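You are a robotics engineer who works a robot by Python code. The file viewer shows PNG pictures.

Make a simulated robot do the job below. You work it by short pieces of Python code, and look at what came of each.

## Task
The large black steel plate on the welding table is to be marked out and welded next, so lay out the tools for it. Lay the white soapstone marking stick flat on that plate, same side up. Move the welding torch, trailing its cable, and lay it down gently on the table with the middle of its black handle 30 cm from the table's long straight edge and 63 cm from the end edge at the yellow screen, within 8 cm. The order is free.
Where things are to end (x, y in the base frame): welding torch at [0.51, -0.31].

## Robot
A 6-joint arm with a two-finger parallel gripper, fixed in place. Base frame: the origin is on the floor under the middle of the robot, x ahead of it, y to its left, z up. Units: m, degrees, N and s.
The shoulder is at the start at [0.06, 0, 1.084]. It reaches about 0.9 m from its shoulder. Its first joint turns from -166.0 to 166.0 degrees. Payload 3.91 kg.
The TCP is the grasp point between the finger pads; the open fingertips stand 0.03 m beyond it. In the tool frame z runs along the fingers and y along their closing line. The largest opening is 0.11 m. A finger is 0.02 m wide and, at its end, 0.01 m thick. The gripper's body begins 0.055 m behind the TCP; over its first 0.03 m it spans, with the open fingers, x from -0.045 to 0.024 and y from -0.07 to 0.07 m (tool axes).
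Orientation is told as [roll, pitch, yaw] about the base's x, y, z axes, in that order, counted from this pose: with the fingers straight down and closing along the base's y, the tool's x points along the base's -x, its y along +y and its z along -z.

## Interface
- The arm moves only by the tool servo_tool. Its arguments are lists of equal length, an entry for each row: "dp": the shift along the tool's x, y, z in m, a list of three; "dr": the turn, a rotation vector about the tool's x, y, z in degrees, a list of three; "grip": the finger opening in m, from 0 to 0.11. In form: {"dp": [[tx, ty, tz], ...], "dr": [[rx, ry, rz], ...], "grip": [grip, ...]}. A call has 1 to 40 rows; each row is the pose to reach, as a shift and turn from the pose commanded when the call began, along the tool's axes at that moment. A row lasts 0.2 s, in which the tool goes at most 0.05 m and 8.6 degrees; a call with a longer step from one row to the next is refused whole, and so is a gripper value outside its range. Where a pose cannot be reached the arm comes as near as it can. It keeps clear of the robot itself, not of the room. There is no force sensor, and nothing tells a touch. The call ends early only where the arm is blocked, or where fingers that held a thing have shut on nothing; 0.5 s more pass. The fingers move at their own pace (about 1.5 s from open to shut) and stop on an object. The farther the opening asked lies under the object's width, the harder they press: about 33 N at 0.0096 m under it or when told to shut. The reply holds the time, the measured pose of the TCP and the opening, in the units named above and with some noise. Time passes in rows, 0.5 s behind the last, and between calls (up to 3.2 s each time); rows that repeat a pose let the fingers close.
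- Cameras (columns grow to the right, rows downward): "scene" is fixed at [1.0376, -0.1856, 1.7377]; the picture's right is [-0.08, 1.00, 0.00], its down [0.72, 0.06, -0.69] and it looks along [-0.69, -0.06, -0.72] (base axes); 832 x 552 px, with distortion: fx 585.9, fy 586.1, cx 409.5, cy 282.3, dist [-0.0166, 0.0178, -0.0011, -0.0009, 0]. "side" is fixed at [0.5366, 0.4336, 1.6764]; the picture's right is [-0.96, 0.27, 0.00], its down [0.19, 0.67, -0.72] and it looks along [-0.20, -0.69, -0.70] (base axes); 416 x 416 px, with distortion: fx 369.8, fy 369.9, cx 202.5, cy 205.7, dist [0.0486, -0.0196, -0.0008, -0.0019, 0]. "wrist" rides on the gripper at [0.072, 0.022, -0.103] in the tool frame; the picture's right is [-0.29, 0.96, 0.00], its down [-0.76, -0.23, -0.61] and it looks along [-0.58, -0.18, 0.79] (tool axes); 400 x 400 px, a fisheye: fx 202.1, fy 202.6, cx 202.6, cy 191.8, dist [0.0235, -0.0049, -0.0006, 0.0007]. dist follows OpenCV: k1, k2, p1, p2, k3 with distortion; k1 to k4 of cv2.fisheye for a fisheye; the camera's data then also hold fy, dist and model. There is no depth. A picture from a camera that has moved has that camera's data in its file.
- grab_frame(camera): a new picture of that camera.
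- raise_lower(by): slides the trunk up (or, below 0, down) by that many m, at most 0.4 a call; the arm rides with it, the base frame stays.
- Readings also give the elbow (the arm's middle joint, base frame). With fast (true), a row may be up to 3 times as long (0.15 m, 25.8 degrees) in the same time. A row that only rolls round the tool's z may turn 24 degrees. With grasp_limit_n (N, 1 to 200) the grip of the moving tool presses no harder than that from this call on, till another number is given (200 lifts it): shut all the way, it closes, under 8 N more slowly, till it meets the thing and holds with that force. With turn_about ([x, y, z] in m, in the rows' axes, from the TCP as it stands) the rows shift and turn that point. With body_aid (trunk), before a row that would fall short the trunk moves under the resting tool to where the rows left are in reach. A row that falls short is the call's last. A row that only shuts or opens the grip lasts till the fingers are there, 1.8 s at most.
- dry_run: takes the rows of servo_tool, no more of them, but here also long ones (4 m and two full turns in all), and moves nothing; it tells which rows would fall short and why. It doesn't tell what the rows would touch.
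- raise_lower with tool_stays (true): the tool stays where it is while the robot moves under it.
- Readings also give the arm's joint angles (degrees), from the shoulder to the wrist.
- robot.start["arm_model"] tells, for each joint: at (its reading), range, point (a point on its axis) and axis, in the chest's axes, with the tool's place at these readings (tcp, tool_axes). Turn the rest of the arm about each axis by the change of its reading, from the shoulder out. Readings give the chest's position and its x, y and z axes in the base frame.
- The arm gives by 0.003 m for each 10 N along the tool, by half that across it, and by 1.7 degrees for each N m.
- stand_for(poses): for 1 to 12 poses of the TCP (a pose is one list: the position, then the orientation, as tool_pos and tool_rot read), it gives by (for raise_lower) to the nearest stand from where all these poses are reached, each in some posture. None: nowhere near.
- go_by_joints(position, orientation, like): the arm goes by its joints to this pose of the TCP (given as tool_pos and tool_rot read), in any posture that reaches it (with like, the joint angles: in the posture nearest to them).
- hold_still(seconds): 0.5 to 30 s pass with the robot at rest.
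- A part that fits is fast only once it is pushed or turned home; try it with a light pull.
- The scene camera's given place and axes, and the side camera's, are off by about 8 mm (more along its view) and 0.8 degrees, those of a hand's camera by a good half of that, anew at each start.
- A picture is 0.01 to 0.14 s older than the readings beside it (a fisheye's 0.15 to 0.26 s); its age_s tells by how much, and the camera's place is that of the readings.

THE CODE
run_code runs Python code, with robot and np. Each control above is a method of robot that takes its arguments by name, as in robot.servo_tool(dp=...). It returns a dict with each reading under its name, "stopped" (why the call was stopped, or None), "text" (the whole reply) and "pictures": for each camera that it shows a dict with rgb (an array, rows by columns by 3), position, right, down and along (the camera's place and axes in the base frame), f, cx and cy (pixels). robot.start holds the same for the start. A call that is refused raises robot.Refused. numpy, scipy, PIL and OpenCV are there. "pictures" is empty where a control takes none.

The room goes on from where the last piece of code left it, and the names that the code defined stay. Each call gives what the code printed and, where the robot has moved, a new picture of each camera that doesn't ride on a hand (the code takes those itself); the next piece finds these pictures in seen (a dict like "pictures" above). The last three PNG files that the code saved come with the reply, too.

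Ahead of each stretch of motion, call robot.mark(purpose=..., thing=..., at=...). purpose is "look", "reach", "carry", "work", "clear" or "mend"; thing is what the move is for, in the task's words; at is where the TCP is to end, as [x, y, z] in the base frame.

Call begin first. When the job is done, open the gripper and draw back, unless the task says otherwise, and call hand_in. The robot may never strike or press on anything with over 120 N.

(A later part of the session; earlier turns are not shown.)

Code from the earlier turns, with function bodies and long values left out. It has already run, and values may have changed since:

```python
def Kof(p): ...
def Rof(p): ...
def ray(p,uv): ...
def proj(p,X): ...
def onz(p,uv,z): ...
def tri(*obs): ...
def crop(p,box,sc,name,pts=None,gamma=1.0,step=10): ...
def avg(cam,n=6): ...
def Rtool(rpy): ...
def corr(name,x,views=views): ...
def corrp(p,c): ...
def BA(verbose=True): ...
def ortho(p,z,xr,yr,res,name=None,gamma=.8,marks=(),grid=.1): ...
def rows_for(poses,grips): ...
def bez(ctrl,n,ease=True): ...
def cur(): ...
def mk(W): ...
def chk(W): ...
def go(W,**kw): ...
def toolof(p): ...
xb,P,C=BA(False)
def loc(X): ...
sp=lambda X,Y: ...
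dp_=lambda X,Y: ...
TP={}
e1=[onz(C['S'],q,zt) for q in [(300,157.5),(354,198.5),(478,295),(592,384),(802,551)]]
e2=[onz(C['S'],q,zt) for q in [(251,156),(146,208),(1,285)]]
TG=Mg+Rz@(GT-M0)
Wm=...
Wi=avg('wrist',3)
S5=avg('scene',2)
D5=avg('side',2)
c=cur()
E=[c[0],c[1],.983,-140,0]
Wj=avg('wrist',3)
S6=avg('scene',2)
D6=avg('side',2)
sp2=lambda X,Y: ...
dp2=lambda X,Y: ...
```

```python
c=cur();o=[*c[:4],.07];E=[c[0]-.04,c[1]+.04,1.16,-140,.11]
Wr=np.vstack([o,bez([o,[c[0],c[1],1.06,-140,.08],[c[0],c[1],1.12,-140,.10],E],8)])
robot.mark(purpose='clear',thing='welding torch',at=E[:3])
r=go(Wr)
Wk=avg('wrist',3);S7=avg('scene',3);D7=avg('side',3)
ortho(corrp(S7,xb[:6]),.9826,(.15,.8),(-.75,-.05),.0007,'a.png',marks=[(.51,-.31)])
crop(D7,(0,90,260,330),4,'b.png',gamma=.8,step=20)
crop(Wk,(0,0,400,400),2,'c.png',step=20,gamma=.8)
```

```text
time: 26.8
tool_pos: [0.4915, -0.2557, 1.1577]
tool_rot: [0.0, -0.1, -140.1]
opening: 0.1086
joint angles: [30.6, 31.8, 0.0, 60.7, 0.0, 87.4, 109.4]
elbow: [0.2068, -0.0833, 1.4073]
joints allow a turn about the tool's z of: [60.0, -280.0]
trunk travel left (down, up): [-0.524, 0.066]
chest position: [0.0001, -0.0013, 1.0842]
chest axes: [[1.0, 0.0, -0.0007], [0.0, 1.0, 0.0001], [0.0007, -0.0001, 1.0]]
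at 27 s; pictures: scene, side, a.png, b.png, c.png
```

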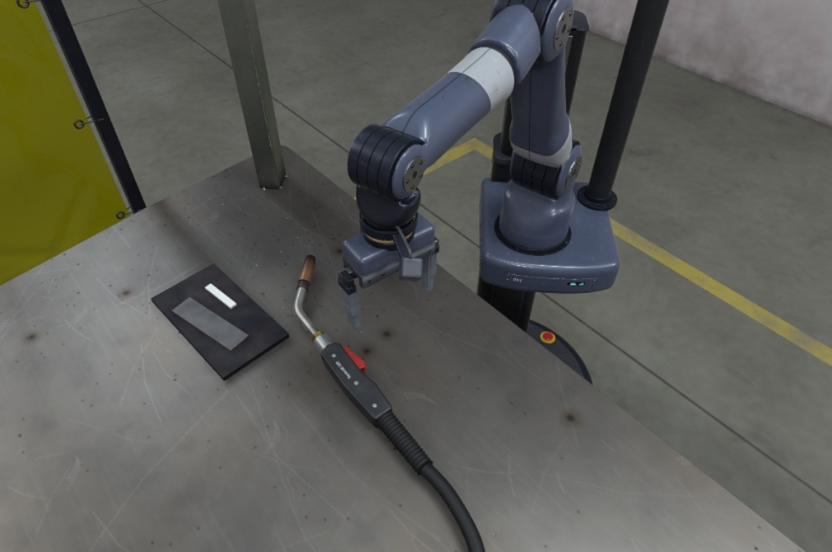

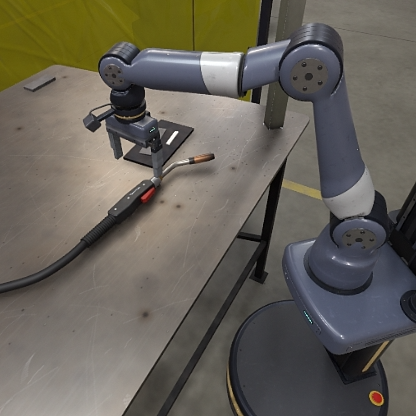

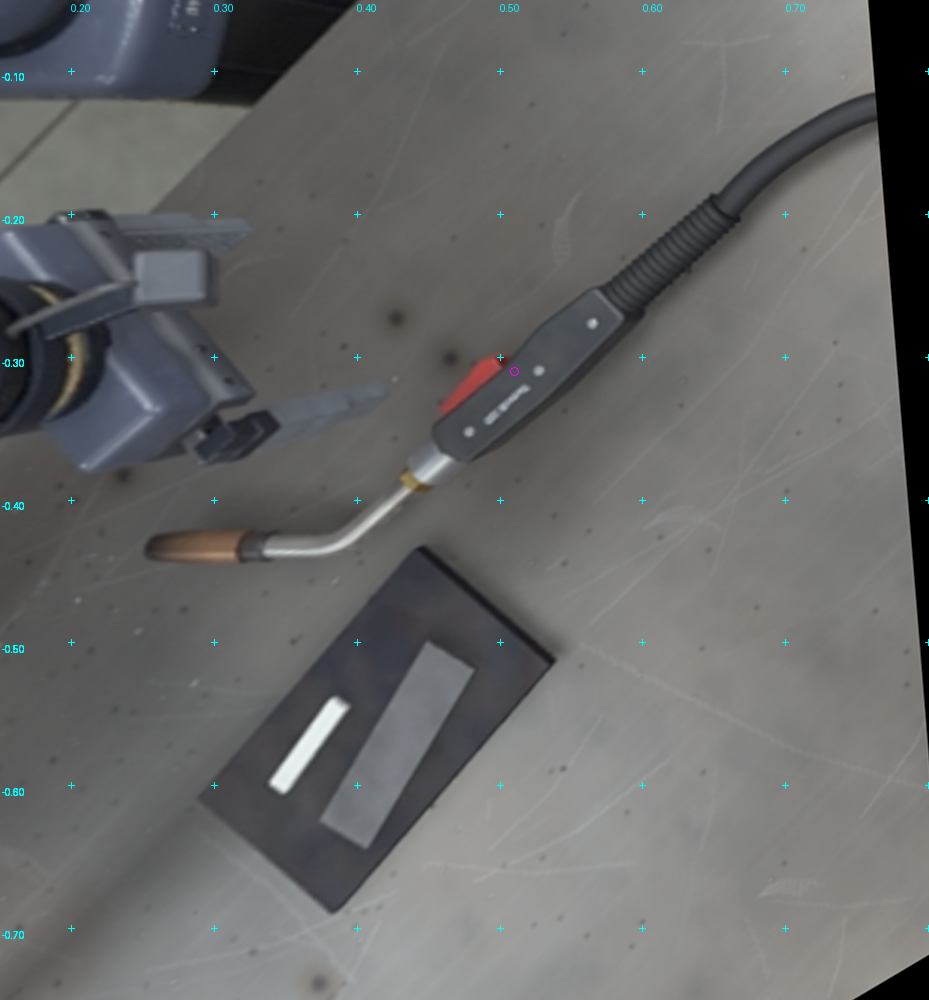

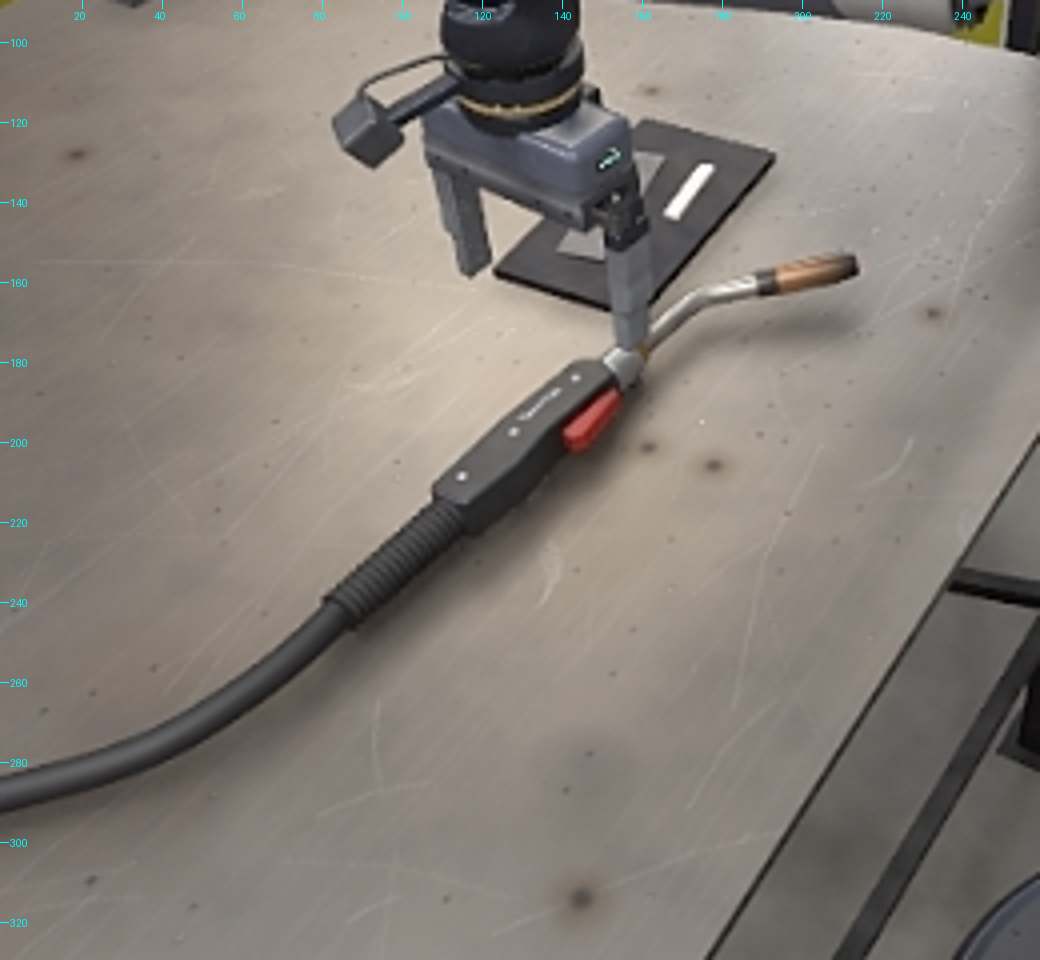

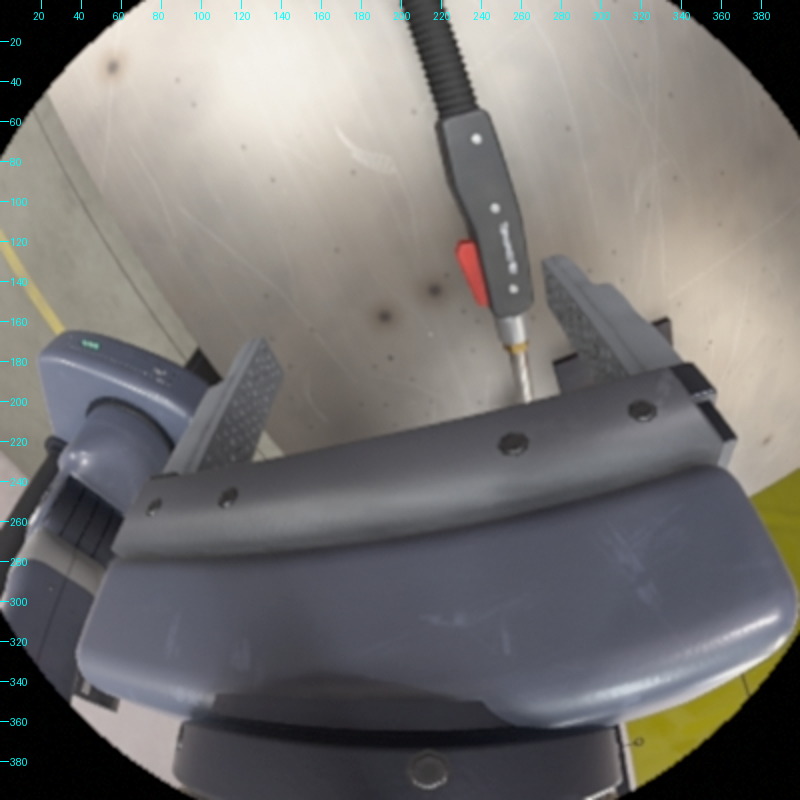

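```python
S8=avg('scene',3)
def cen(p,uv,r=3):
    u,v=map(int,np.round(uv));a=p['rgb'][v-r:v+r+1,u-r:u+r+1].mean(2);a=np.clip(a-(a.max()+a.min())/2,0,None);y,x=np.mgrid[-r:r+1,-r:r+1]
    return np.array([u+(a*x).sum()/a.sum(),v+(a*y).sum()/a.sum()])
for p in (S7,S8):
    H=[onz(C['S'],cen(p,q),.9826) for q in [(334,355.5),(356,383),(374.5,405.5)]]
    a=H[0]-H[2];a/=np.linalg.norm(a);M=H[1]+.009*a-.003*np.array([-a[1],a[0],0]);print(M,np.degrees(np.arctan2(a[1],a[0])))
for e in (e1,e2):
    e=np.array(e)[:,:2];m=e.mean(0);v=np.linalg.svd(e-m)[2];print('edge dist',(M[:2]-m)@v[1])
crop(S8,(130,220,500,552),3,'a.png',step=20,gamma=.8)
```

```text
[ 0.5184 -0.313   0.9826] -138.66787399110063
[ 0.5184 -0.313   0.9826] -138.66056377512615
edge dist 0.29200646662230506
edge dist 0.6529492315818965
at 27 s; pictures: a.png
```

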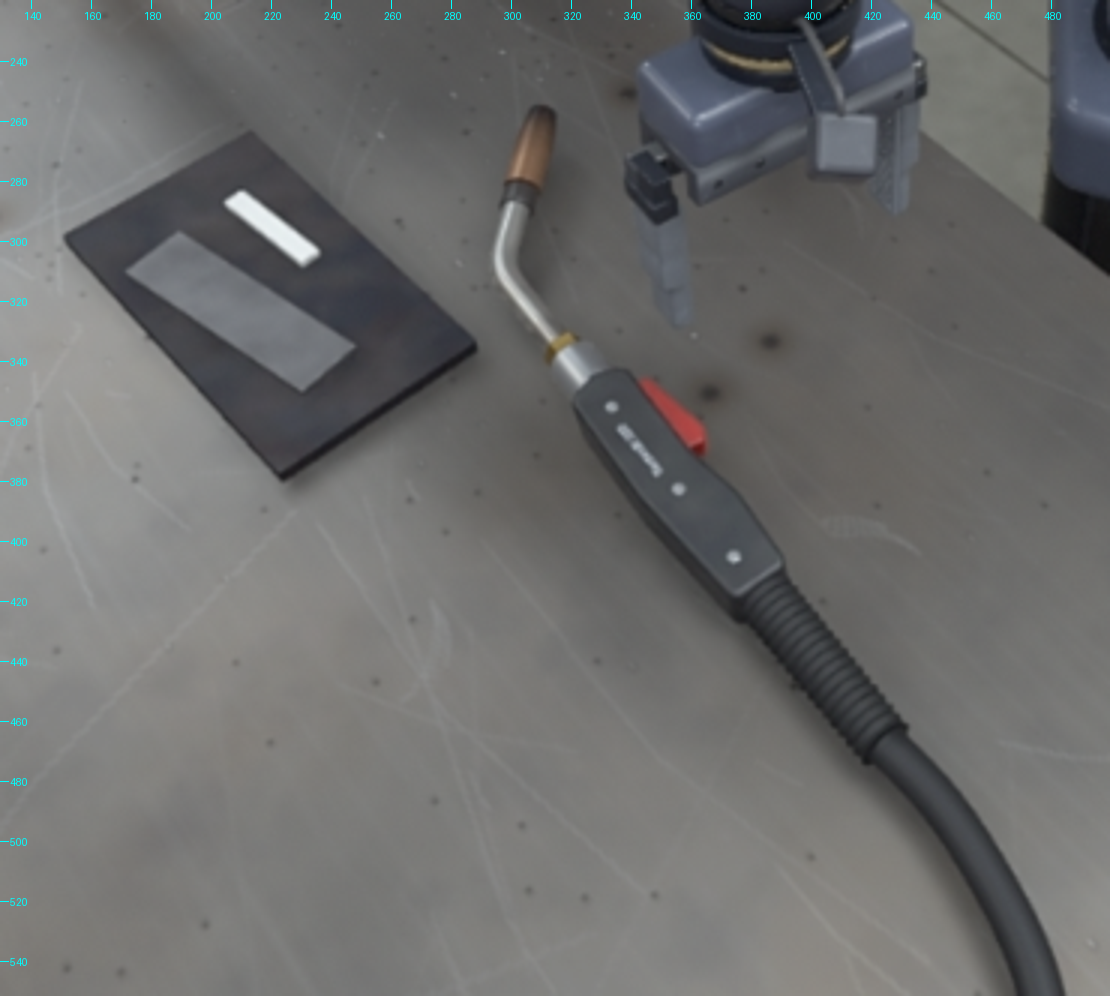

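Request:
hand_in()

```text
Handed in.
```

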